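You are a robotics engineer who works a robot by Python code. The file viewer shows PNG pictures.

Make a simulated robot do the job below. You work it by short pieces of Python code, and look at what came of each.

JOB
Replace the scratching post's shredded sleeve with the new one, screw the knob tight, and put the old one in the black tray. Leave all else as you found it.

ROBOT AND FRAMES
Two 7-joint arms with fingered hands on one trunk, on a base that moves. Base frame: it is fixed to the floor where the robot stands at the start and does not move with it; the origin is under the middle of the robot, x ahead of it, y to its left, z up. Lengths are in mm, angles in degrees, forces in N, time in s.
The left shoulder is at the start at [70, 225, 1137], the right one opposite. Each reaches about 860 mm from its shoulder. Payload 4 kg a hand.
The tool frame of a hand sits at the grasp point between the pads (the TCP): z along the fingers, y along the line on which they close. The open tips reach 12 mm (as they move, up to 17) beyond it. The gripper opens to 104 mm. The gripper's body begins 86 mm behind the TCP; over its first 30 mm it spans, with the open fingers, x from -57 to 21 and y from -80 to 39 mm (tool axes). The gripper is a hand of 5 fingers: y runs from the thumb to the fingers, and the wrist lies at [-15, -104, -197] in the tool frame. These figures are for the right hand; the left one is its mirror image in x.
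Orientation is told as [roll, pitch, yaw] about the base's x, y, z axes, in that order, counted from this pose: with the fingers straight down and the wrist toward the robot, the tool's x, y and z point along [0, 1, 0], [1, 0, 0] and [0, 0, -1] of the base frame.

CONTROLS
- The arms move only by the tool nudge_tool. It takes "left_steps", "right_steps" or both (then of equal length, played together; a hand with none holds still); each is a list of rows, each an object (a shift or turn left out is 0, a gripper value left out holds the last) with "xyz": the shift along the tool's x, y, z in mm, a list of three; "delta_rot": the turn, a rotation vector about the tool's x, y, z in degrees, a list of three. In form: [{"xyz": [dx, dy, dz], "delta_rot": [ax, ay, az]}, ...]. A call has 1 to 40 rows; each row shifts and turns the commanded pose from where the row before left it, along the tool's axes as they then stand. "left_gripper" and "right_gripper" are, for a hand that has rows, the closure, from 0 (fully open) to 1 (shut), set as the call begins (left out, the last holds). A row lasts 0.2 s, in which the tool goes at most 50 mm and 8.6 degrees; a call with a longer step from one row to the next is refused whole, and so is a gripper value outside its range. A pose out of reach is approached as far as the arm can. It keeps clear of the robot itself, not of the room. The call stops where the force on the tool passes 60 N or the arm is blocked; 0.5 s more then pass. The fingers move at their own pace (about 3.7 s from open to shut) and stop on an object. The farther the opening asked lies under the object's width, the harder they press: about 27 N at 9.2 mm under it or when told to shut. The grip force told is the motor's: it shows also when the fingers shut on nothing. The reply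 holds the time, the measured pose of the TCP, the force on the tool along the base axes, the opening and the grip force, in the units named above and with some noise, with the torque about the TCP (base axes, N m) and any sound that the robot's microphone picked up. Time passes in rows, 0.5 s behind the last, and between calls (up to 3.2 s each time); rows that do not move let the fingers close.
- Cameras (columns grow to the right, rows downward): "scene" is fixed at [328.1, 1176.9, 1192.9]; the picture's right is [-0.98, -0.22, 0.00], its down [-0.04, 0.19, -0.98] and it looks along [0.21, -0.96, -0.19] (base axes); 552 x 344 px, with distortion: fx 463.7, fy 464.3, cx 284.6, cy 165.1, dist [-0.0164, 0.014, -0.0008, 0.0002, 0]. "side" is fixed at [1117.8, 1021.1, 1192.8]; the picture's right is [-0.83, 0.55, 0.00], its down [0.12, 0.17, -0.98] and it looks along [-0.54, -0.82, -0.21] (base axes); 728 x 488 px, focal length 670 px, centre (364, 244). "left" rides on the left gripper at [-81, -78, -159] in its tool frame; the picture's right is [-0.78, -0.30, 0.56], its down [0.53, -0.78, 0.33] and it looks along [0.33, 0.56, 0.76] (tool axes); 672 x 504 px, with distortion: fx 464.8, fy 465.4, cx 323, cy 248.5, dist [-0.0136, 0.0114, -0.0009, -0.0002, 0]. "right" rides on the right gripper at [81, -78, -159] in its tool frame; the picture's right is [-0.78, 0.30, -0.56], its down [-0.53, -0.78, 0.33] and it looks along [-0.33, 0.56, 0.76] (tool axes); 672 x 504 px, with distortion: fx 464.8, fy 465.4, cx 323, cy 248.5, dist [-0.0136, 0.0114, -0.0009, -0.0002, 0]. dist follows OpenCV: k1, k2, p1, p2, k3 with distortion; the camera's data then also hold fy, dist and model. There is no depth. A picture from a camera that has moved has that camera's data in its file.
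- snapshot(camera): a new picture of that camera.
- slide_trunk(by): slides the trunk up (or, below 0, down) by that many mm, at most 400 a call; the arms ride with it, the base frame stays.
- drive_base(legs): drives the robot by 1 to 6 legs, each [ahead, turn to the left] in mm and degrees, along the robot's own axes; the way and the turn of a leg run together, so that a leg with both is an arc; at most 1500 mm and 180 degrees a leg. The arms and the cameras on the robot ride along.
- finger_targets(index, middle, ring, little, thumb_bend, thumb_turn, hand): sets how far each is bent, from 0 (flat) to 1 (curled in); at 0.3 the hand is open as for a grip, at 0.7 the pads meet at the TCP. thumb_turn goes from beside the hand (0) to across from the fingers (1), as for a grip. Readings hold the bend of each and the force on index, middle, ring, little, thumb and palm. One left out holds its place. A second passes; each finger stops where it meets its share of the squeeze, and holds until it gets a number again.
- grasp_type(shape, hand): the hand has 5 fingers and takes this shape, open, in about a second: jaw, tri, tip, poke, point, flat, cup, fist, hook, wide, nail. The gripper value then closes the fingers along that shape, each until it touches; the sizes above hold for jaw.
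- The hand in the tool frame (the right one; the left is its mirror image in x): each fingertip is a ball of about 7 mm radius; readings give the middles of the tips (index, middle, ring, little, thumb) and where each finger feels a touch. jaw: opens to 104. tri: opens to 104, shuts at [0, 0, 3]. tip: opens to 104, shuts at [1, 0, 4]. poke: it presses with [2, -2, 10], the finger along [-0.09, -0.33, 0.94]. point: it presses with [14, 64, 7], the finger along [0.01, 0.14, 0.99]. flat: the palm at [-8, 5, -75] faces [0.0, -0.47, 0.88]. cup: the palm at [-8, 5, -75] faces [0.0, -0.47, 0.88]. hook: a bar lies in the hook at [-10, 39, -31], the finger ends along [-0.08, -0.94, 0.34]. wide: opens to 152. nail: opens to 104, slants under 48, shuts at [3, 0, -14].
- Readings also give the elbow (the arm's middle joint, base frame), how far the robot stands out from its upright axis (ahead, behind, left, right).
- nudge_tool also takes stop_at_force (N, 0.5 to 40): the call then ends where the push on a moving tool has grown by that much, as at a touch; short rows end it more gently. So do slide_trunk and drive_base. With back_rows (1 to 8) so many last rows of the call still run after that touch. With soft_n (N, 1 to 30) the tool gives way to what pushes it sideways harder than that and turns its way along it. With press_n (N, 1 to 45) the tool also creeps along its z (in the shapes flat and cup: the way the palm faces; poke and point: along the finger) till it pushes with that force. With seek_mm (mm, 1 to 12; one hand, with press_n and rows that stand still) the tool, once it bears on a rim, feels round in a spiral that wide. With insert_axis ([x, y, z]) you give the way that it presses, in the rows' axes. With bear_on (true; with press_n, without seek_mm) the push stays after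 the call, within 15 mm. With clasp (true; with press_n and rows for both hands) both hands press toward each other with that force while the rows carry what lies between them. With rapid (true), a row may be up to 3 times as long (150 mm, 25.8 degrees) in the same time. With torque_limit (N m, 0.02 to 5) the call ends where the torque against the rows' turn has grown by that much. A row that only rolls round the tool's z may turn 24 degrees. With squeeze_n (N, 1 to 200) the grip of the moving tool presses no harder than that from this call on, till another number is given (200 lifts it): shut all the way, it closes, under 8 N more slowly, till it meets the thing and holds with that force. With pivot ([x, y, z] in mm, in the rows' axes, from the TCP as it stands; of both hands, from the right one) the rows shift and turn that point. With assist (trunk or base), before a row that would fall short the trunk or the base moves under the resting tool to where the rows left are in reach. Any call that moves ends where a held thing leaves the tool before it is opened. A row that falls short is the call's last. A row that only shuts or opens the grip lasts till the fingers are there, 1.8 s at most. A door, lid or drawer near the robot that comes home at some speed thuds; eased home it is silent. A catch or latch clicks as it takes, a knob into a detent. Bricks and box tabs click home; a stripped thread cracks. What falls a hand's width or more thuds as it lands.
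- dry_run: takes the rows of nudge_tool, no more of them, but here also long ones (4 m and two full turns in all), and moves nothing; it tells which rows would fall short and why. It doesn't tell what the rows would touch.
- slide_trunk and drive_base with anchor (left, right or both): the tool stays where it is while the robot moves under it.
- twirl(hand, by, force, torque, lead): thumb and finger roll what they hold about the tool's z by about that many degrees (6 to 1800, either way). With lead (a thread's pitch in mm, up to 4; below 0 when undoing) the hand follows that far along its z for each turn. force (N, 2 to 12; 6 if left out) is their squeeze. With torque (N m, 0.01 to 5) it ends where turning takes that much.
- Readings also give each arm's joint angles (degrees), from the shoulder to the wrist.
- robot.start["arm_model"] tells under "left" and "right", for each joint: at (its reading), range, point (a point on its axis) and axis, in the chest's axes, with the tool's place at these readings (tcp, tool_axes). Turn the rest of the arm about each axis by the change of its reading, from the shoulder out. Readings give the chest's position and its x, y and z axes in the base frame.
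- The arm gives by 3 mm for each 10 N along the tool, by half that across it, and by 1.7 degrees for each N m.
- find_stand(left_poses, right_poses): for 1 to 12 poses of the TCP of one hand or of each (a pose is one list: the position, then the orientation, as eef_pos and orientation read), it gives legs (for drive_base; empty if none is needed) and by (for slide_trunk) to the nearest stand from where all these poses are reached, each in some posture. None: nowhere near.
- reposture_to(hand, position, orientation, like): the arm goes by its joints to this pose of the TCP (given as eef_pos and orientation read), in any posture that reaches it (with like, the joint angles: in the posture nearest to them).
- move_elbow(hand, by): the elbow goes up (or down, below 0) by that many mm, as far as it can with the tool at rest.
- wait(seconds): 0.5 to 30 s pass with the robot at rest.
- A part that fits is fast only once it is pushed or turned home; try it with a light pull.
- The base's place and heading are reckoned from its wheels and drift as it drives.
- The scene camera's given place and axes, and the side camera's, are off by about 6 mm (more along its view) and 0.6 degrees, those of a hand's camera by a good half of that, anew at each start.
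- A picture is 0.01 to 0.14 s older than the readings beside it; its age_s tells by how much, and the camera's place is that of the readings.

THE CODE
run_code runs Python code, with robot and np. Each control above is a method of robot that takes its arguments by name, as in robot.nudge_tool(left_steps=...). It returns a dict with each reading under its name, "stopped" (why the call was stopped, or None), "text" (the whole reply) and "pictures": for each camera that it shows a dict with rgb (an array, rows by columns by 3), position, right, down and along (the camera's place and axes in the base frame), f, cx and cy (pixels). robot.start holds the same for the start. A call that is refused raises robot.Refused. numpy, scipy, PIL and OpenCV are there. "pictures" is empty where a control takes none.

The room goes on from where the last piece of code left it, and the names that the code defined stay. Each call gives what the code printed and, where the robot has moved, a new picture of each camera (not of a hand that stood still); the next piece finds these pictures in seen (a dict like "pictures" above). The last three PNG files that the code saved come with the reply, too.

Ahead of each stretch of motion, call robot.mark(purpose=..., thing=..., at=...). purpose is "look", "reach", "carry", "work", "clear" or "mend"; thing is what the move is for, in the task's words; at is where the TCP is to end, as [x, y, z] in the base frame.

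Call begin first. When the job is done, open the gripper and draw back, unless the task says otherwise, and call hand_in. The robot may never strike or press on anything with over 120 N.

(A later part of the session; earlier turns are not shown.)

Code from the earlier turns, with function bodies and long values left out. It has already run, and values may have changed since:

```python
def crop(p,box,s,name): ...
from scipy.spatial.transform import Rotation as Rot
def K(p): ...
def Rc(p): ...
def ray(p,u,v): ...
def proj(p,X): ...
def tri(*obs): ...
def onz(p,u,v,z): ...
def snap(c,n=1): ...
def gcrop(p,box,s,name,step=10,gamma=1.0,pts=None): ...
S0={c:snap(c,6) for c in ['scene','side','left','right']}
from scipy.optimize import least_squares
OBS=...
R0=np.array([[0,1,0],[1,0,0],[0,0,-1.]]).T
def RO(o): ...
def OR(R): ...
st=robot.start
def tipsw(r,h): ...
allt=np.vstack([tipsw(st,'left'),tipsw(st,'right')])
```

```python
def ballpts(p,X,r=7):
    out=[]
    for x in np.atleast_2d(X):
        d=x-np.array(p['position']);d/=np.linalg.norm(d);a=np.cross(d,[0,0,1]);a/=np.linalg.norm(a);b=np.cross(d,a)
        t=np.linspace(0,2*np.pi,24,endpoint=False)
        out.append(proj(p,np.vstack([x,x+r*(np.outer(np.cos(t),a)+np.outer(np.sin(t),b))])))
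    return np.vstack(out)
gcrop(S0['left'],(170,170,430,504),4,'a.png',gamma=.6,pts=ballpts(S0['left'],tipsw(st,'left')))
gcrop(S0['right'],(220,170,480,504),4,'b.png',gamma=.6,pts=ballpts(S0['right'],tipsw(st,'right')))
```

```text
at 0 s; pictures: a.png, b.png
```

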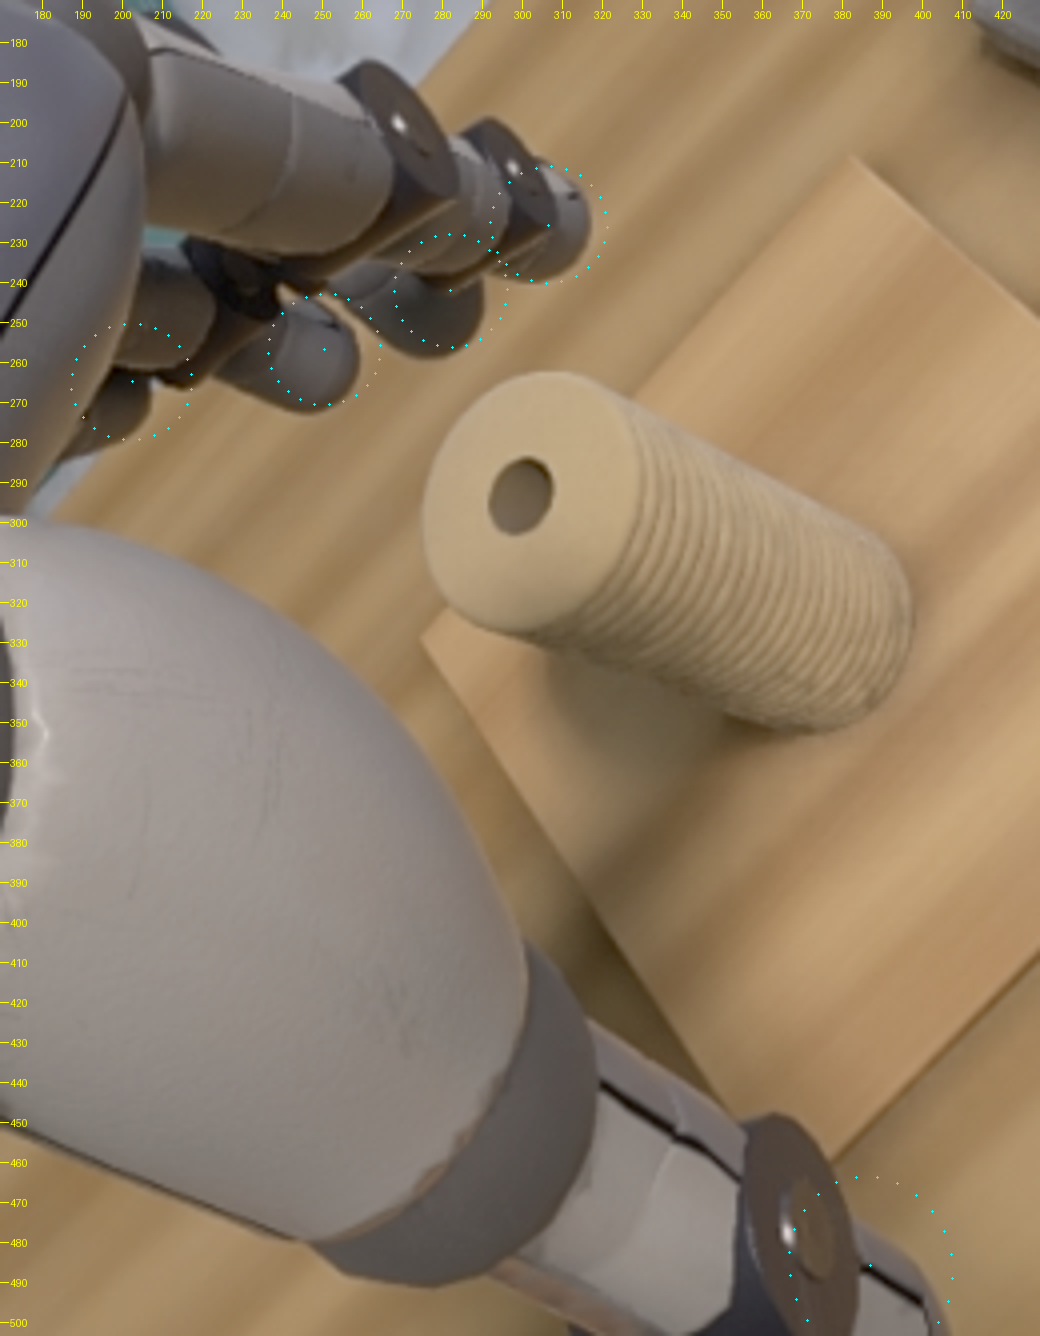

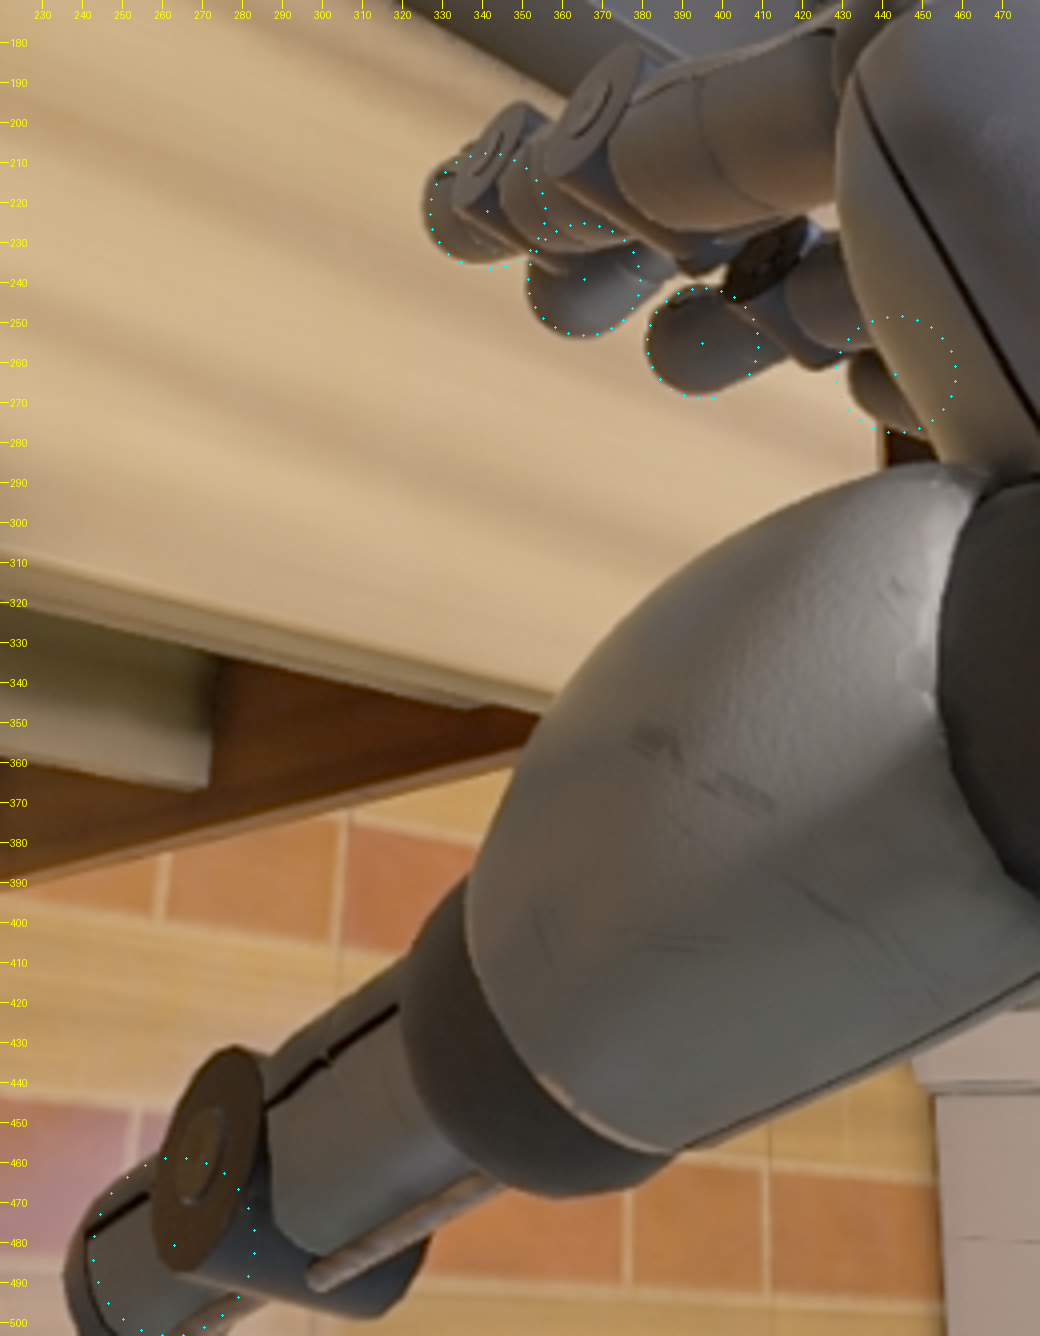

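```python
CN=['scene','side','left','right']
COR={c:np.zeros(6) for c in CN}
def fix(p,c,x=None):
    x=COR[c] if x is None else x
    q=dict(p); M=Rc(p)
    q['position']=np.array(p['position'])+M.T@x[:3]
    M2=Rot.from_rotvec(np.radians(x[3:6])).as_matrix()@M
    q['right'],q['down'],q['along']=M2
    return q
TL=tipsw(st,'left');TR=tipsw(st,'right')
KN=[(S0['side'],'side',TL[4],(507.3,204.5),1),(S0['scene'],'scene',TL[4],(323,161),.8),
(S0['side'],'side',TR[4],(363.3,204),1),(S0['scene'],'scene',TR[4],(369,156),.8),
(S0['side'],'side',TL[2],(456.5,214),1),(S0['scene'],'scene',TL[2],(254.5,160),1),
(S0['side'],'side',TL[1],(447.5,215.3),1),(S0['side'],'side',TR[0],(314,209.8),1),
(S0['left'],'left',TL[0],(303,225.5),2),(S0['left'],'left',TL[1],(277,244.5),2),(S0['left'],'left',TL[2],(246,259),2),
(S0['right'],'right',TR[0],(339,221),2),(S0['right'],'right',TR[1],(364.8,240),2),(S0['right'],'right',TR[2],(394,254.5),2)]
VO=[(S0[c],c,k,uv,1.0) for k,o in OBS.items() for c,uv in o.items()]
def BA():
    global COR,PT
    names=sorted({v[2] for v in VO})
    X0=[tri(*[(v[0],*v[3]) for v in VO if v[2]==n])[0] for n in names]
    def res(x):
        cs={c:x[6*i:6*i+6] for i,c in enumerate(CN)}
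        pts={n:x[24+3*i:27+3*i] for i,n in enumerate(names)}
        r=[]
        for c in CN:
            s=np.array([4,4,6,.4,.4,.4])*(1 if c in('scene','side') else .55)
            r+=list(cs[c]/s)
        for p,c,n,uv,s in VO: r+=list((proj(fix(p,c,cs[c]),pts[n])[0]-uv)/s)
        for p,c,X,uv,s in KN: r+=list((proj(fix(p,c,cs[c]),X)[0]-uv)/s)
        for g in (['E','F','G','H'],['t1','t2','t3','t4'],['T1','T2'],['bA','bB']):
            z=np.array([pts[n][2] for n in g]); r+=list((z-z.mean())/.7)
        return np.array(r)
    s=least_squares(res,np.r_[np.zeros(24),np.ravel(X0)],loss='soft_l1',f_scale=1.5)
    COR={c:s.x[6*i:6*i+6] for i,c in enumerate(CN)}
    PT={n:s.x[24+3*i:27+3*i] for i,n in enumerate(names)}
    print('cost',s.cost,len(s.fun))
    for c in CN: print(c,COR[c].round(2))
    for n in names: print(n,PT[n].round(1))
BA()
F0={c:fix(S0[c],c) for c in CN}
```

```text
cost 8.85025811100273 136
scene [ 3.19  0.32  2.16 -0.76 -0.08 -0.02]
side [ 1.9   0.32 -0.76 -0.02 -0.   -0.16]
left [ 1.81 -0.61  4.48 -0.05  0.08  0.07]
right [ 0.93 -0.03  1.19  0.12  0.06  0.03]
E [747.2 328.  781.5]
F [498.8 206.4 781.7]
G [871.1  81.2 781.7]
H [623.  -41.9 781.8]
T1 [ 597.7 -404.6  757. ]
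T2 [1113.3 -246.8  757. ]
bA [740.6 380.4 764.1]
bB [551.  320.3 764.2]
hole [615.9 446.  902.1]
knob [ 685.3  144.1 1124.4]
sp [863.5 394.  758.2]
t1 [854.5 -79.7 801.2]
t2 [ 713.  -104.1  801.4]
t3 [ 891.9 -289.8  801.3]
t4 [ 750.3 -317.4  801.3]
at 0 s; pictures: none, as the robot has not moved
```

```python
def circ(c,r,z,n=60):
    t=np.linspace(0,2*np.pi,n,endpoint=False); return np.c_[c[0]+r*np.cos(t),c[1]+r*np.sin(t),np.full(n,z)]
C=np.array([685.2,143.8])
print(np.mean([PT[k] for k in 'EFGH'],0))
def atc(p,u,v,c,r=0):
    o,d=ray(p,u,v); h=c-o[:2]; L=np.linalg.norm(h); h/=L
    X=o+d*(L-r)/(d[:2]@h); return round(float(np.cross(np.r_[h,0],X-np.r_[c,0])[2]),1), round(X[2],1)
s=F0['side']
for n,a in dict(kl=(262.5,163,C),kr=(290.8,163,C),kl2=(263.3,175,C),kr2=(290.8,175,C),cl=(260.6,182,C),cr=(293.7,182,C),ctop=(277,178.7,C,24),cbot=(277,189,C,24),pl=(221.5,196,C),pr=(332.5,194,C),ptop=(277,195,C,80),pbot=(277,206.5,C,80),sl=(258.6,215,C),sr=(297.6,215,C),mid=(281,292.5,C,28),bot=(283,379,C,28)).items(): print(n,atc(s,*a))
N=PT['hole'][:2]
for n,a in dict(l=(423.2,352,N),r=(472,352,N),hl=(440.2,349.3,N),hr=(454.8,349.3,N),bot=(446,464,N,27)).items(): print(n,atc(s,*a))
print('board',onz(F0['left'],274.5,329,764),onz(s,555,447,764))
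print('table edge',onz(F0['scene'],346,293,757),onz(F0['scene'],365,338,757),onz(s,580,402,757),onz(s,727,438,757),onz(F0['right'],0,255,757),onz(F0['right'],358,342,757))
print('far edge',onz(F0['left'],434,0,757),onz(F0['left'],275,188,757))
print('spoon',onz(F0['left'],404,61,762))
pts=np.vstack([circ(C,28,782),circ(C,28,920),circ(C,80,1058),circ(C,80,1072),circ(C,24,1073),circ(C,24,1087),circ(C,20,1104),circ(N,28,902),circ(N,28,764),circ(N,8.5,902,20)])
gcrop(F0['side'],(200,130,500,480),4,'a.png',gamma=.7,pts=proj(F0['side'],pts))
gcrop(F0['left'],(250,0,672,400),3,'b.png',gamma=.7,pts=proj(F0['left'],pts),step=20)
```

```text
[685.05030041 143.4443388  781.70055287]
kl (20.6, np.float64(1105.8))
kr (-19.9, np.float64(1105.2))
kl2 (20.1, np.float64(1088.5))
kr2 (-19.4, np.float64(1087.9))
cl (24.3, np.float64(1078.4))
cr (-23.4, np.float64(1077.6))
ctop (0.6, np.float64(1085.5))
cbot (1.0, np.float64(1070.9))
pl (80.8, np.float64(1059.2))
pr (-79.8, np.float64(1058.8))
ptop (1.2, np.float64(1069.9))
pbot (1.7, np.float64(1054.4))
sl (28.8, np.float64(1030.1))
sr (-27.9, np.float64(1028.8))
mid (-0.3, np.float64(919.4))
bot (0.5, np.float64(784.4))
l (28.6, np.float64(897.4))
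r (-29.2, np.float64(900.2))
hl (8.4, np.float64(901.8))
hr (-8.9, np.float64(902.6))
bot (-1.8, np.float64(767.2))
board [681.4 572.5 764. ] [487.7 508.9 764. ]
table edge [393.7 265.8 757. ] [346.7 431.8 757. ] [343.5 431.7 757. ] [270.9 610.6 757. ] [463.   36.8 757. ] [ 558.  -279.4  757. ]
far edge [984.2 190.6 757. ] [886.5 512.  757. ]
spoon [920.8 266.6 762. ]
at 0 s; pictures: a.png, b.png
```

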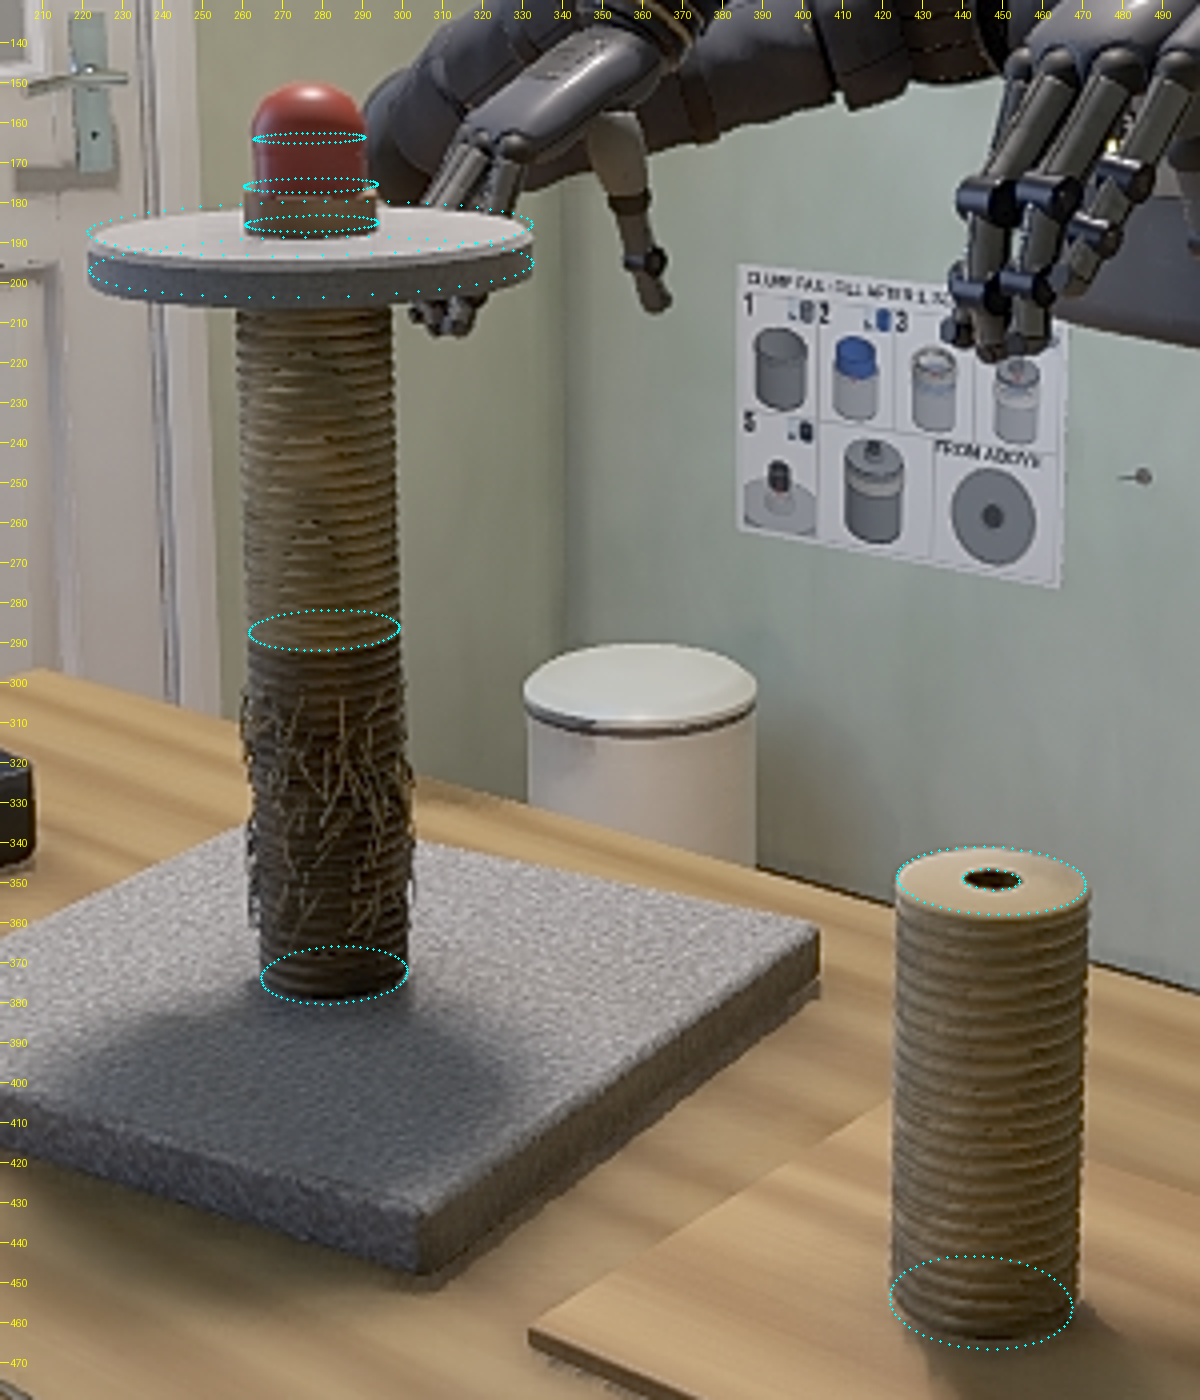

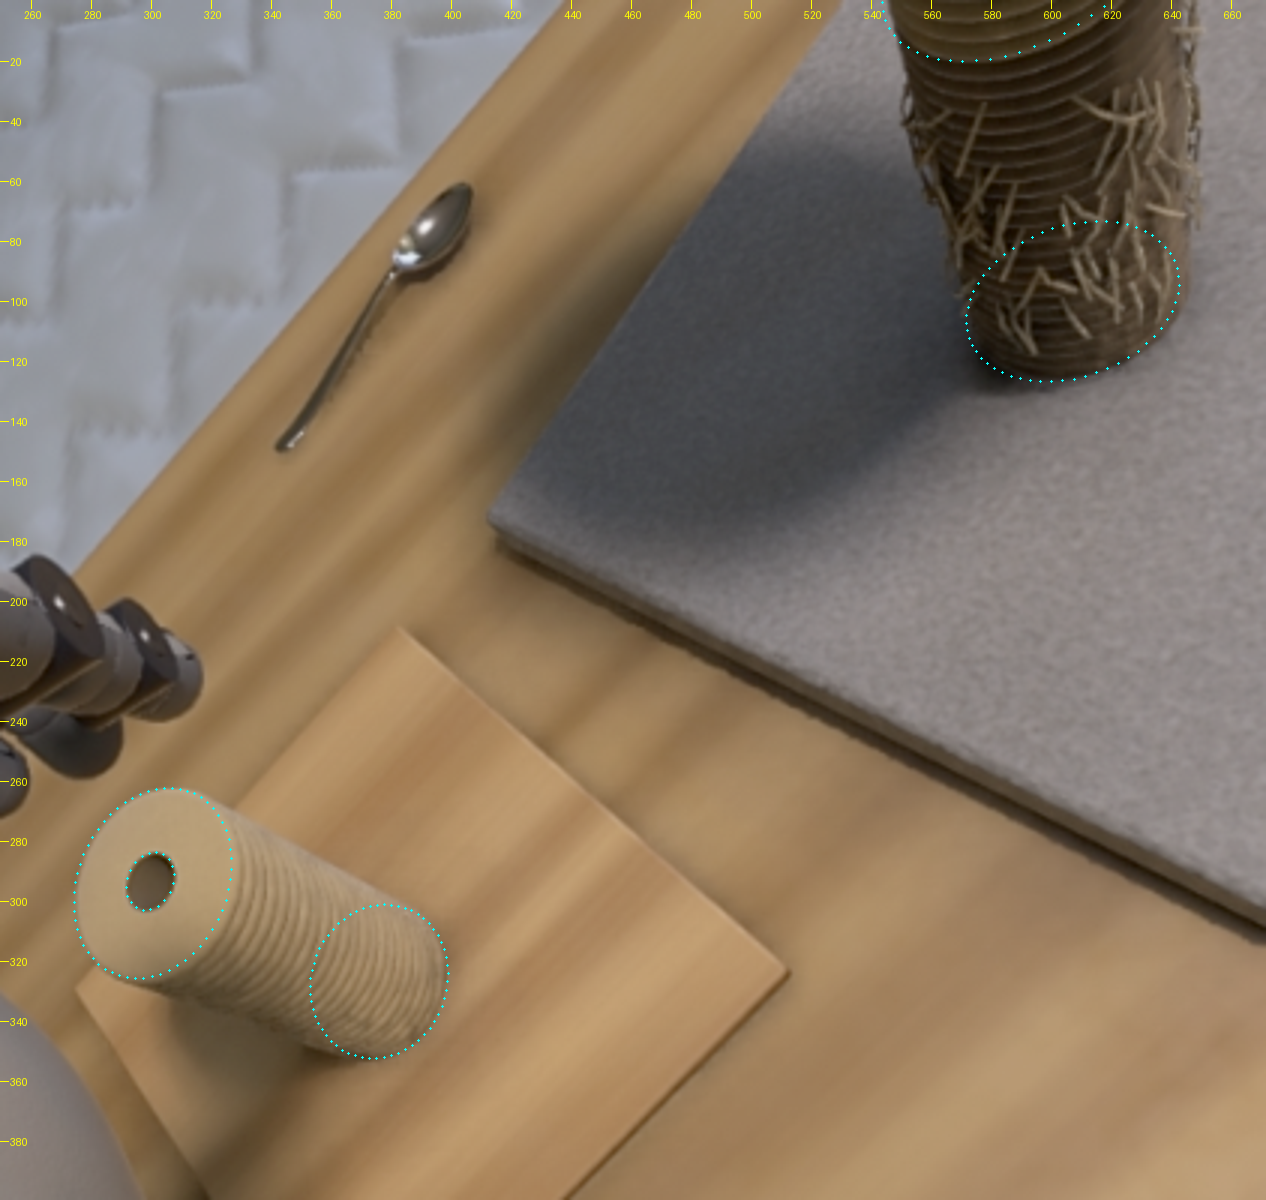

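```python
from scipy.spatial.transform import Slerp
from scipy.interpolate import PchipInterpolator
AM=robot.start['arm_model']
def fk(h,q):
    m=AM[h]; R=np.eye(3); t=np.zeros(3); pts=[]
    for i in range(7):
        p=np.array(m['point'][i]); a=np.array(m['axis'][i]); a=a/np.linalg.norm(a)
        pts.append(R@p+t)
        Ri=Rot.from_rotvec(a*np.radians(q[i]-m['at'][i])).as_matrix()
        t=R@(p-Ri@p)+t; R=R@Ri
    return R@np.array(m['tcp'])+t, R@np.array(m['tool_axes']).T, np.array(pts)
def ik(h,p,R,q0,cz=1137):
    rg=np.array(AM[h]['range']); p=np.array(p)-[0,0,cz]; q0=np.clip(q0,rg[:,0]+1.01,rg[:,1]-1.01)
    def f(q):
        a,B,_=fk(h,q); return np.r_[a-p,200*Rot.from_matrix(B@R.T).as_rotvec(),0.02*(q-q0)]
    s=least_squares(f,q0,bounds=(rg[:,0]+1,rg[:,1]-1)); return s.x,np.linalg.norm(s.fun[:6])
L=dict(robot.start)
def pose(h): return np.array(L[h+'_eef_pos'],float),RO(L[h+'_orientation'])
def upd(r,show=('left','right')):
    L.update({k:v for k,v in r.items() if k!='pictures'})
    print('t',r.get('clock'),'stopped:',r['stopped'],'chest z',L['chest position'][2])
    known=set(robot.start.keys())
    for k in r:
        if k not in known: print('  ',k,r[k])
    for h in show:
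        print(h,L[h+'_eef_pos'],L[h+'_orientation'],'F',L[h+'_contact_force'],'T',L[h+'_wrist_torque'],'w',L[h+'_width'],'g',L[h+'_gripper_force'],'ff',L[h+'_finger forces'])
        print('    q',L[h+'_joint angles'],'tips',L[h+'_fingertips'])
    return r
def down(yaw,pitch=0): return RO([0,pitch,yaw])
def sideR(h,hd):
    z=np.array([np.cos(np.radians(hd)),np.sin(np.radians(hd)),0]); x=np.array([0,0,1. if h=='right' else -1.])
    return np.c_[x,np.cross(z,x),z]
def dense(start,wps,v=35,w=7):
    ps=[np.array(start[0],float)]+[np.array(a[0],float) for a in wps]; Rs=[start[1]]
    for a in wps: Rs.append(a[1] if a[1] is not None else Rs[-1])
    d=[max(np.linalg.norm(ps[i+1]-ps[i])/v,np.degrees(Rot.from_matrix(Rs[i].T@Rs[i+1]).magnitude())/w,1e-3) for i in range(len(wps))]
    s=np.r_[0,np.cumsum(d)]; u=np.linspace(0,s[-1],600)
    Pp=PchipInterpolator(s,np.array(ps))(u); sl=Slerp(s,Rot.from_matrix(Rs)); Rr=sl(u)
    c=np.r_[0,np.cumsum(np.maximum(np.maximum(np.linalg.norm(np.diff(Pp,axis=0),axis=1)/v,np.degrees((Rr[:-1].inv()*Rr[1:]).magnitude())/w),1e-9))]
    return u,Pp,sl,c
def path(start,wps,n=None,v=35,w=7):
    u,Pp,sl,c=dense(start,wps,v,w)
    if n is None: n=int(np.ceil(c[-1]+1.8))
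    wt=np.ones(n)
    if n>=5: wt[0]=wt[-1]=.35; wt[1]=wt[-2]=.75
    elif n>=3: wt[0]=wt[-1]=.5
    cc=np.cumsum(wt)/wt.sum()*c[-1]; uu=np.clip(np.interp(cc,c,u),0,u[-1])
    return [(np.array([np.interp(x,u,Pp[:,k]) for k in range(3)]),sl(x).as_matrix()) for x in uu]
def rows(start,poses):
    p,R=start; out=[]
    for p2,R2 in poses:
        out.append({'xyz':[round(float(x),3) for x in R.T@(p2-p)],'delta_rot':[round(float(x),3) for x in np.degrees(Rot.from_matrix(R.T@R2).as_rotvec())]}); p,R=p2,R2
    return out
def plan(left=None,right=None,n=None,v=35,w=7):
    W={h:a for h,a in (('left',left),('right',right)) if a}
    if n is None: n=max(len(path(pose(h),a,None,v,w)) for h,a in W.items())
    return {h+'_steps':rows(pose(h),path(pose(h),a,n,v,w)) for h,a in W.items()}
def go(left=None,right=None,n=None,v=35,w=7,still=0,**kw):
    pl=plan(left,right,n,v,w)
    for k in pl: pl[k]+=[{'xyz':[0,0,0]}]*still
    return upd(robot.nudge_tool(**pl,**kw),[k[:-6] for k in pl])
def dry(left=None,right=None,n=None,v=35,w=7):
    pl=plan(left,right,n,v,w); r=robot.dry_run(**pl); print(len(list(pl.values())[0]),'rows:',r['text']); return r
C=np.array([685.2,143.6])
for cz in (1137,1200,1260):
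    print('cz',cz)
    for sgn in (1,-1):
        q=np.array(AM['left']['at'])
        for y in range(0,sgn*111,sgn*22):
            q,e=ik('left',[*C,1106],down(y),q,cz); print('  L',y,q.round(),round(e,1))
    q=np.array(AM['right']['at'])
    for nm,p,R in [('plat',[*C,1088],down(23)),('platup',[*C,1150],down(23)),('park',[625,-160,790],down(0)),('old',[*C,880],sideR('right',58)),('oldup',[*C,1220],sideR('right',58)),('tray',[800,-198,792],down(10,-12))]:
        q,e=ik('right',p,R,q,cz); print('  R',nm,q.round(),round(e,1),(fk('right',q)[2][3]+[0,0,cz]).round())
```

```text
cz 1137
  L 0 [  80.   13.  -34.   72.   33. -103.   28.] 0.0
  L 22 [  82.   10.  -38.   69.   22. -110.   46.] 0.0
  L 44 [  90.    9.  -54.   60.   29. -114.   70.] 0.0
  L 66 [ 102.    5.  -78.   44.   50. -114.   92.] 0.0
  L 88 [ 105.  -13.  -81.    7.   48. -113.   96.] 3.5
  L 110 [ 110.  -13. -146.   11.  119. -114.  118.] 29.9
  L 0 [  80.   13.  -34.   72.   33. -103.   28.] 0.0
  L -22 [ 79.  15. -30.  69.  44. -98.   6.] 0.0
  L -44 [ 81.  14. -27.  60.  55. -97. -18.] 0.0
  L -66 [  87.   11.  -25.   43.   63. -101.  -43.] 0.0
  L -88 [ 102.    4.  -26.    7.   64. -103.  -78.] 5.1
  L -110 [ 102.    3.  -29.    7.   68. -110.  -96.] 31.0
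  R plat [ 97. -18. -57.  29.  52. -76.  21.] 0.1 [ 374. -106. 1185.]
  R platup [111. -22. -85.  15.  88. -71.  16.] 4.7 [ 348.  -83. 1246.]
  R park [ 74.  38. -94.  91.  42. -59.  69.] 0.0 [ 333. -411. 1062.]
  R old [ 32.  -8. -42.  64. -66. -20. 171.] 0.2 [ 253. -167.  868.]
  R oldup [ 65.  -5. -43.  85.  -4. -57. 129.] 0.0 [ 373. -181. 1012.]
  R tray [ 62.  16. -52.  39.  45. -37.   8.] 0.1 [ 360. -302.  998.]
cz 1200
  L 0 [ 71.  15. -35.  77.  30. -99.  29.] 0.0
  L 22 [  73.   11.  -38.   74.   19. -107.   48.] 0.0
  L 44 [  78.    8.  -45.   66.   16. -114.   68.] 0.0
  L 66 [  93.    7.  -73.   52.   43. -114.   96.] 0.0
  L 88 [  99.   -5.  -88.   25.   58. -114.  108.] 0.0
  L 110 [ 102.  -13. -126.    7.   98. -114.  120.] 20.5
  L 0 [ 71.  15. -35.  77.  30. -99.  29.] 0.0
  L -22 [ 71.  17. -31.  74.  43. -94.   7.] 0.0
  L -44 [ 73.  16. -28.  65.  55. -93. -17.] 0.0
  L -66 [ 78.  14. -27.  51.  64. -97. -43.] 0.0
  L -88 [  90.    7.  -27.   23.   67. -102.  -74.] 0.0
  L -110 [  96.    3.  -31.    7.   68. -107.  -99.] 22.0
  R plat [ 89. -15. -61.  38.  50. -73.  26.] 0.1 [ 385. -125. 1204.]
  R platup [ 97. -18. -58.  29.  53. -76.  21.] 0.0 [ 375. -106. 1248.]
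  R park [ 47.  31. -62.  84.  26. -63.  52.] 0.0 [ 289. -381. 1007.]
  R old [ 24. -19. -19.  57. -90.  -5. 171.] 16.2 [ 214. -111.  925.]
  R oldup [ 52. -10. -37.  86. -12. -50. 121.] 0.0 [ 335. -156. 1014.]
  R tray [ 60.   6. -32.  20.  40. -28. -11.] 0.2 [ 363. -250. 1050.]
cz 1260
  L 0 [ 64.  16. -36.  80.  28. -94.  30.] 0.0
  L 22 [  66.   12.  -38.   77.   16. -103.   49.] 0.0
  L 44 [  69.    6.  -39.   69.    7. -111.   66.] 0.0
  L 66 [  67.  -12.  -14.   55.  -31. -114.   68.] 0.0
  L 88 [  78.  -19.    3.   32.  -47. -114.   88.] 0.0
  L 110 [  91.  -17.    8.    7.  -41. -114.  116.] 15.8
  L 0 [ 64.  16. -36.  80.  28. -94.  30.] 0.0
  L -22 [ 64.  18. -32.  77.  41. -88.   7.] 0.0
  L -44 [ 66.  18. -30.  68.  55. -88. -18.] 0.0
  L -66 [ 71.  15. -28.  54.  64. -92. -44.] 0.0
  L -88 [ 81.   9. -29.  30.  68. -99. -73.] 0.0
  L -110 [  91.    3.  -33.    7.   69. -104. -102.] 17.2
  R plat [ 83. -13. -64.  42.  47. -69.  29.] 0.1 [ 386. -134. 1228.]
  R platup [ 89. -15. -61.  38.  50. -73.  26.] 0.0 [ 385. -125. 1265.]
  R park [ 44.  28. -64.  76.  22. -55.  53.] 0.0 [ 283. -365. 1049.]
  R old [ 36. -17. -38.  26.  41.  29.  64.] 0.1 [ 267. -120. 1016.]
  R oldup [ 37. -22. -23.  86. -16. -39. 100.] 0.0 [ 268.  -94. 1030.]
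  R tray [ 59.   1.  -9.   7.  32. -17. -29.] 18.8 [ 364. -230. 1108.]
at 0 s; pictures: none, as the robot has not moved
```

```python
def Rz(a): return Rot.from_euler('z',a,degrees=True).as_matrix()
def ikb(h,p,R,q0,b):
    B=Rz(b[2]); q,e=ik(h,B.T@(np.array(p)-[b[0],b[1],0]),B.T@R,q0,b[3])
    J=fk(h,q)[2]; return q,e,(J+[0,0,b[3]])@B.T+[b[0],b[1],0]
for b in [(70,5,8,1160),(70,7,12,1160)]:
    print(b)
    for sgn in (1,-1):
        q=np.array(AM['left']['at'])
        for y in range(-10,-10+sgn*101,sgn*25):
            q,e,J=ikb('left',[*C,1106],down(y),q,b); print('  L',y,q.round(),round(e,1),J[3].round())
    q=np.array(AM['right']['at'])
    for nm,p,R in [('plat',[*C,1088],down(35)),('platup',[*C,1150],down(35)),('park',[625,-160,790],down(10)),('old',[*C,880],sideR('right',70)),('oldup',[*C,1220],sideR('right',70)),('tray',[800,-198,792],down(10,-5))]:
        q,e,J=ikb('right',p,R,q,b); print('  R',nm,q.round(),round(e,1),J[3].round())
    q=np.array(AM['left']['at'])
    for nm,p,R in [('kpark',[560,230,802],down(0)),('up',[*C,1010],sideR('left',-45)),('upup',[*C,1220],sideR('left',-45)),('new',[616,446,860],sideR('left',-15)),('low',[*C,880],sideR('left',-45))]:
        q,e,J=ikb('left',p,R,q,b); print('  L',nm,q.round(),round(e,1),J[3].round())
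print(robot.find_stand(left_poses=[[*C,1106,0,0,-70],[*C,1106,0,0,45],[*C,880,*OR(sideR('left',-45))],[616,446,860,*OR(sideR('left',-15))]],right_poses=[[*C,1150,0,0,30],[*C,880,*OR(sideR('right',65))],[800,-198,792,0,0,10]]))
```

```text
(70, 5, 8, 1160)
  L -10 [  74.    9.  -36.   84.   39. -104.   25.] 0.0 [ 418.  324. 1086.]
  L 15 [  76.    5.  -40.   83.   26. -113.   46.] 0.0 [ 426.  300. 1094.]
  L 40 [  91.    9.  -65.   76.   44. -114.   81.] 0.0 [ 428.  317. 1176.]
  L 65 [ 105.    4.  -87.   62.   66. -114.  106.] 0.0 [ 424.  283. 1245.]
  L 90 [ 113.   -8. -110.   41.   90. -114.  120.] 0.0 [ 416.  216. 1278.]
  L -10 [  74.    9.  -36.   84.   39. -104.   25.] 0.0 [ 418.  324. 1086.]
  L -35 [ 74.  10. -31.  79.  52. -99.  -0.] 0.0 [ 417.  330. 1087.]
  L -60 [  77.    8.  -28.   67.   64. -101.  -27.] 0.0 [ 423.  321. 1103.]
  L -85 [  83.    4.  -28.   48.   72. -108.  -55.] 0.0 [ 432.  298. 1139.]
  L -110 [ 100.   -6.  -30.    8.   71. -113.  -94.] 1.4 [ 430.  238. 1233.]
  R plat [ 85.   6. -58.  74.  54. -87.  31.] 0.0 [ 499. -182. 1141.]
  R platup [ 92.   4. -55.  68.  58. -91.  28.] 0.0 [ 498. -167. 1182.]
  R park [ 42.  55. -63. 111.  31. -63.  57.] 0.0 [ 348. -447. 1016.]
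  R old [ 12.  -5. -21.  85.  24.  -9.  65.] 0.0 [ 250. -158.  843.]
  R oldup [ 41. -20. -12. 109.   2. -63.  82.] 0.0 [367. -60. 940.]
  R tray [ 38.  26. -21.  71.  28. -60.   9.] 0.0 [ 387. -316.  935.]
  L kpark [ 23.  31. -35. 114.  19. -81.  35.] 0.0 [213. 412. 900.]
  L up [ 11. -14.  -4. 110.  16. -35.  64.] 0.0 [200. 171. 850.]
  L upup [ 39. -20.  -1. 117.   2. -69.  75.] 0.0 [333. 152. 933.]
  L new [-2.  5. 16. 96. 14. -6. 82.] 0.0 [113. 274. 831.]
  L low [  6.   0. -14.  93.  14. -10.  78.] 0.0 [164. 241. 834.]
(70, 7, 12, 1160)
  L -10 [  76.    4.  -38.   79.   38. -101.   23.] 0.0 [ 406.  320. 1094.]
  L 15 [  77.    0.  -41.   78.   25. -110.   45.] 0.0 [ 412.  297. 1102.]
  L 40 [  89.    1.  -60.   70.   37. -114.   75.] 0.0 [ 417.  300. 1163.]
  L 65 [ 103.   -3.  -83.   56.   60. -114.  102.] 0.0 [ 413.  269. 1234.]
  L 90 [ 110.  -17. -107.   29.   86. -114.  114.] 0.0 [ 402.  191. 1261.]
  L -10 [  76.    4.  -38.   79.   38. -101.   23.] 0.0 [ 406.  320. 1094.]
  L -35 [ 76.   5. -33.  74.  52. -97.  -2.] 0.0 [ 405.  326. 1096.]
  L -60 [ 79.   3. -30.  61.  63. -99. -29.] 0.0 [ 411.  315. 1115.]
  L -85 [  87.   -2.  -29.   39.   71. -106.  -59.] 0.0 [ 419.  289. 1159.]
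  L -110 [ 100.  -10.  -31.    7.   72. -111.  -95.] 12.5 [ 414.  240. 1234.]
  R plat [ 84.  12. -57.  80.  55. -89.  33.] 0.0 [ 514. -184. 1135.]
  R platup [ 91.  10. -54.  74.  58. -93.  31.] 0.0 [ 514. -170. 1176.]
  R park [ 42.  62. -65. 114.  31. -61.  62.] 0.0 [ 361. -452. 1040.]
  R old [  9.  -3. -18.  89.  20.  -9.  70.] 0.0 [ 251. -160.  838.]
  R oldup [ 41. -16. -11. 113.   3. -66.  84.] 0.0 [381. -61. 932.]
  R tray [ 34.  32. -19.  75.  29. -60.  11.] 0.0 [ 390. -326.  934.]
  L kpark [ 27.  26. -39. 111.  19. -81.  33.] 0.0 [209. 404. 898.]
  L up [ 13. -16.  -7. 106.  16. -35.  62.] 0.0 [197. 168. 856.]
  L upup [ 39. -22.  -5. 114.   2. -67.  76.] 0.0 [322. 162. 937.]
  L new [ 1.  4. 11. 94. 12. -6. 82.] 0.0 [113. 274. 832.]
  L low [  9.  -1. -18.  90.  13.  -9.  79.] 0.0 [164. 242. 838.]
{'stopped': None, 'text': 'legs: [[0.0, 26.6], [167.7, 0.0], [0.0, -26.6]]\nby: 0.0', 'legs': [[0.0, 26.6], [167.7, 0.0], [0.0, -26.6]], 'by': 0.0, 'pictures': {}}
at 0 s; pictures: scene, side
```

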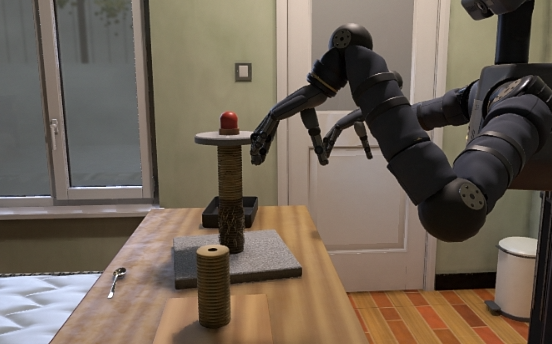

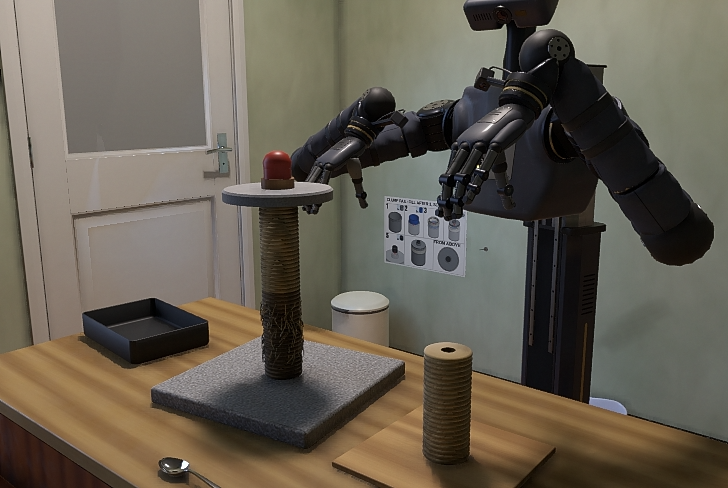

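```python
robot.mark(purpose='reach',thing='knob',at=[685,144,1106])
r=upd(robot.drive_base(legs=[[70,8]])); print(r['robot x, y, heading'])
r=upd(robot.slide_trunk(by=60))
r=upd(robot.grasp_type(shape='tri',hand='left'))
print(r['text'])
```

```text
t 1.6 stopped: None chest z 1136.0
left [507.8, 426.3, 1053.8] [0.1, -0.1, 7.9] F [-0.4, 0.1, 0.1] T [0.01, -0.04, 0.03] w 103.7 g 0.0 ff [0.0, 0.1, 0.1, 0.0, 0.0, 0.0]
    q [45.6, 52.2, -5.1, 117.0, 57.5, -110.2, 25.7] tips [[-5.5, 57.4, 3.2], [10.6, 58.8, 4.1], [28.4, 60.0, 0.4], [43.3, 57.3, -18.8], [-0.5, -59.1, 2.0]]
right [504.2, -46.1, 990.4] [0.0, 0.0, 7.8] F [0.0, 0.6, 0.3] T [-0.01, 0.0, 0.03] w 103.9 g 0.1 ff [0.1, 0.0, 0.0, 0.1, 0.1, 0.0]
    q [68.3, 35.1, -55.9, 136.3, 51.3, -115.2, 77.6] tips [[5.1, 58.6, 2.9], [-11.3, 60.0, 4.3], [-28.3, 59.7, 0.4], [-43.1, 56.9, -19.1], [-0.5, -58.6, 2.2]]
[67.4, 5.8, 8.0]
t 2.9 stopped: None chest z 1198.0
left [507.2, 427.1, 1112.1] [0.1, -0.1, 8.0] F [0.2, 0.2, 0.6] T [-0.02, -0.01, 0.01] w 103.7 g 0.1 ff [0.0, 0.0, 0.0, 0.1, 0.0, 0.0]
    q [45.5, 52.2, -5.0, 116.9, 57.4, -110.2, 25.6] tips [[-5.5, 57.4, 3.2], [10.6, 58.8, 4.1], [28.4, 60.0, 0.4], [43.3, 57.3, -18.8], [-0.5, -59.1, 2.0]]
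right [506.5, -45.8, 1049.1] [0.0, 0.0, 7.9] F [0.3, 0.7, 0.7] T [-0.01, -0.02, -0.01] w 103.9 g 0.1 ff [0.1, 0.0, 0.0, 0.1, 0.0, 0.0]
    q [68.2, 35.1, -55.9, 136.3, 51.2, -115.1, 77.5] tips [[5.1, 58.6, 2.9], [-11.3, 60.0, 4.3], [-28.3, 59.7, 0.4], [-43.1, 56.9, -19.1], [-0.5, -58.6, 2.2]]
t 3.8 stopped: None chest z 1198.0
left [506.9, 426.9, 1112.6] [0.1, -0.1, 8.0] F [0.5, -0.4, -1.0] T [-0.01, -0.01, 0.0] w 101.9 g 0.0 ff [0.1, 0.0, 0.0, 0.0, 0.1, 0.0]
    q [45.5, 52.1, -5.0, 116.9, 57.4, -110.3, 25.6] tips [[-7.8, 57.9, 3.4], [9.0, 58.9, 4.1], [24.6, -7.2, -52.8], [37.1, -9.2, -56.7], [0.1, -59.5, 1.4]]
right [506.0, -45.7, 1050.5] [0.0, 0.0, 7.9] F [-0.4, 0.0, 0.0] T [0.03, 0.01, 0.01] w 103.9 g 0.0 ff [0.0, 0.0, 0.1, 0.0, 0.0, 0.1]
    q [68.3, 35.1, -55.8, 136.3, 51.2, -115.2, 77.5] tips [[5.1, 58.6, 2.9], [-11.3, 60.0, 4.3], [-28.3, 59.7, 0.4], [-43.1, 56.9, -19.1], [-0.5, -58.6, 2.2]]
clock: 3.8
left_eef_pos: [506.9, 426.9, 1112.6]
left_orientation: [0.1, -0.1, 8.0]
left_contact_force: [0.5, -0.4, -1.0]
left_wrist_torque: [-0.01, -0.01, 0.0]
left_width: 101.9
left_gripper_force: 0.0
left_shape: tri
left_bend: [0.31, 0.3, 0.94, 0.92, 0.3, 0.97]
left_finger forces: [0.1, 0.0, 0.0, 0.0, 0.1, 0.0]
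left_fingertips: [[-7.8, 57.9, 3.4], [9.0, 58.9, 4.1], [24.6, -7.2, -52.8], [37.1, -9.2, -56.7], [0.1, -59.5, 1.4]]
left_joint angles: [45.5, 52.1, -5.0, 116.9, 57.4, -110.3, 25.6]
left_elbow: [226.0, 515.9, 1068.8]
right_eef_pos: [506.0, -45.7, 1050.5]
right_orientation: [0.0, 0.0, 7.9]
right_contact_force: [-0.4, 0.0, 0.0]
right_wrist_torque: [0.03, 0.01, 0.01]
right_width: 103.9
right_gripper_force: 0.0
right_shape: jaw
right_bend: [0.3, 0.3, 0.3, 0.3, 0.3, 0.97]
right_finger forces: [0.0, 0.0, 0.1, 0.0, 0.0, 0.1]
right_fingertips: [[5.1, 58.6, 2.9], [-11.3, 60.0, 4.3], [-28.3, 59.7, 0.4], [-43.1, 56.9, -19.1], [-0.5, -58.6, 2.2]]
right_joint angles: [68.3, 35.1, -55.8, 136.3, 51.2, -115.2, 77.5]
right_elbow: [453.4, -347.1, 1104.0]
trunk travel left (down, up): [-692.0, 248.0]
robot x, y, heading: [67.4, 5.8, 8.0]
stands out: [570.0, 270.0, 564.0, 477.0]
chest position: [68.3, 4.5, 1198.0]
chest axes: [[0.9904, 0.1383, 0.0], [-0.1383, 0.9904, -0.0001], [0.0, 0.0001, 1.0]]
at 4 s; pictures: scene, right, left, side
```

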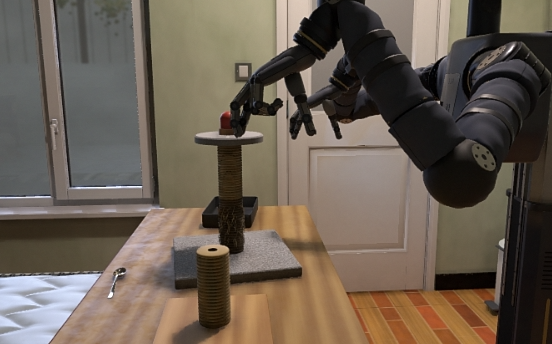

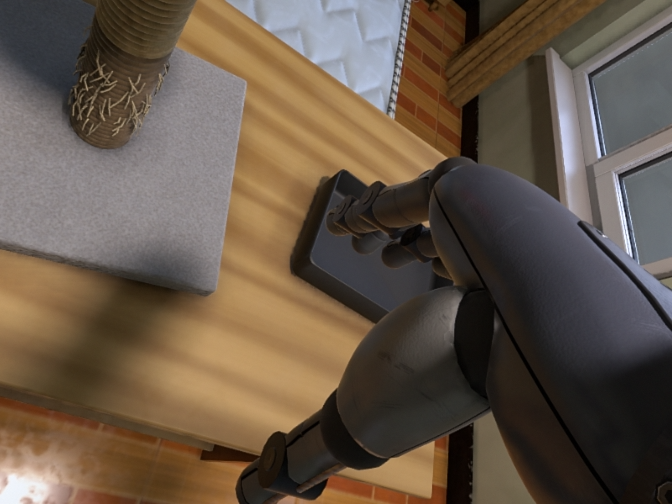

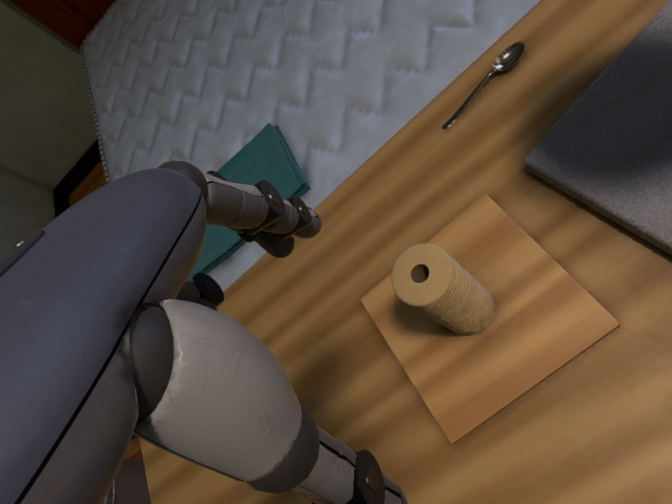

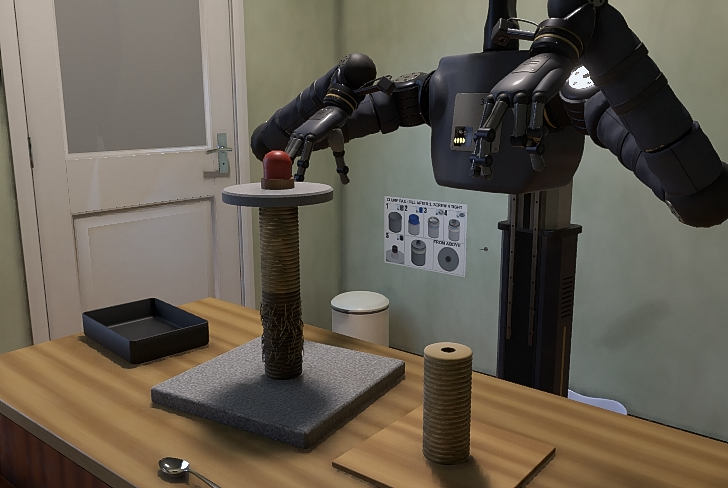

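```python
for i in range(4):
    r=robot.snapshot(camera='left'); print(r['pictures']['left']['position'], [k for k in r])
S1={c:snap(c,6) for c in CN}
PT['bC']=onz(F0['left'],274.5,329,764); PT['bD']=onz(F0['side'],555,447,764)
pts=np.vstack([circ(C,28.5,784),circ(C,28.5,919),circ(N,28.5,900),circ(N,8.5,902,20),np.array(list(PT.values()))])
gcrop(S1['left'],(340,30,672,460),3,'a.png',gamma=.7,pts=proj(fix(S1['left'],'left'),pts),step=20)
gcrop(S1['right'],(30,0,400,340),3.5,'b.png',gamma=.7,pts=proj(fix(S1['right'],'right'),pts),step=20)
```

```text
[ 441.2  335.  1271. ] ['stopped', 'text', 'taken', 'pictures']
[ 441.2  335.  1271. ] ['stopped', 'text', 'taken', 'pictures']
[ 441.2  335.  1271. ] ['stopped', 'text', 'taken', 'pictures']
[ 441.2  335.  1271. ] ['stopped', 'text', 'taken', 'pictures']
at 4 s; pictures: a.png, b.png
```

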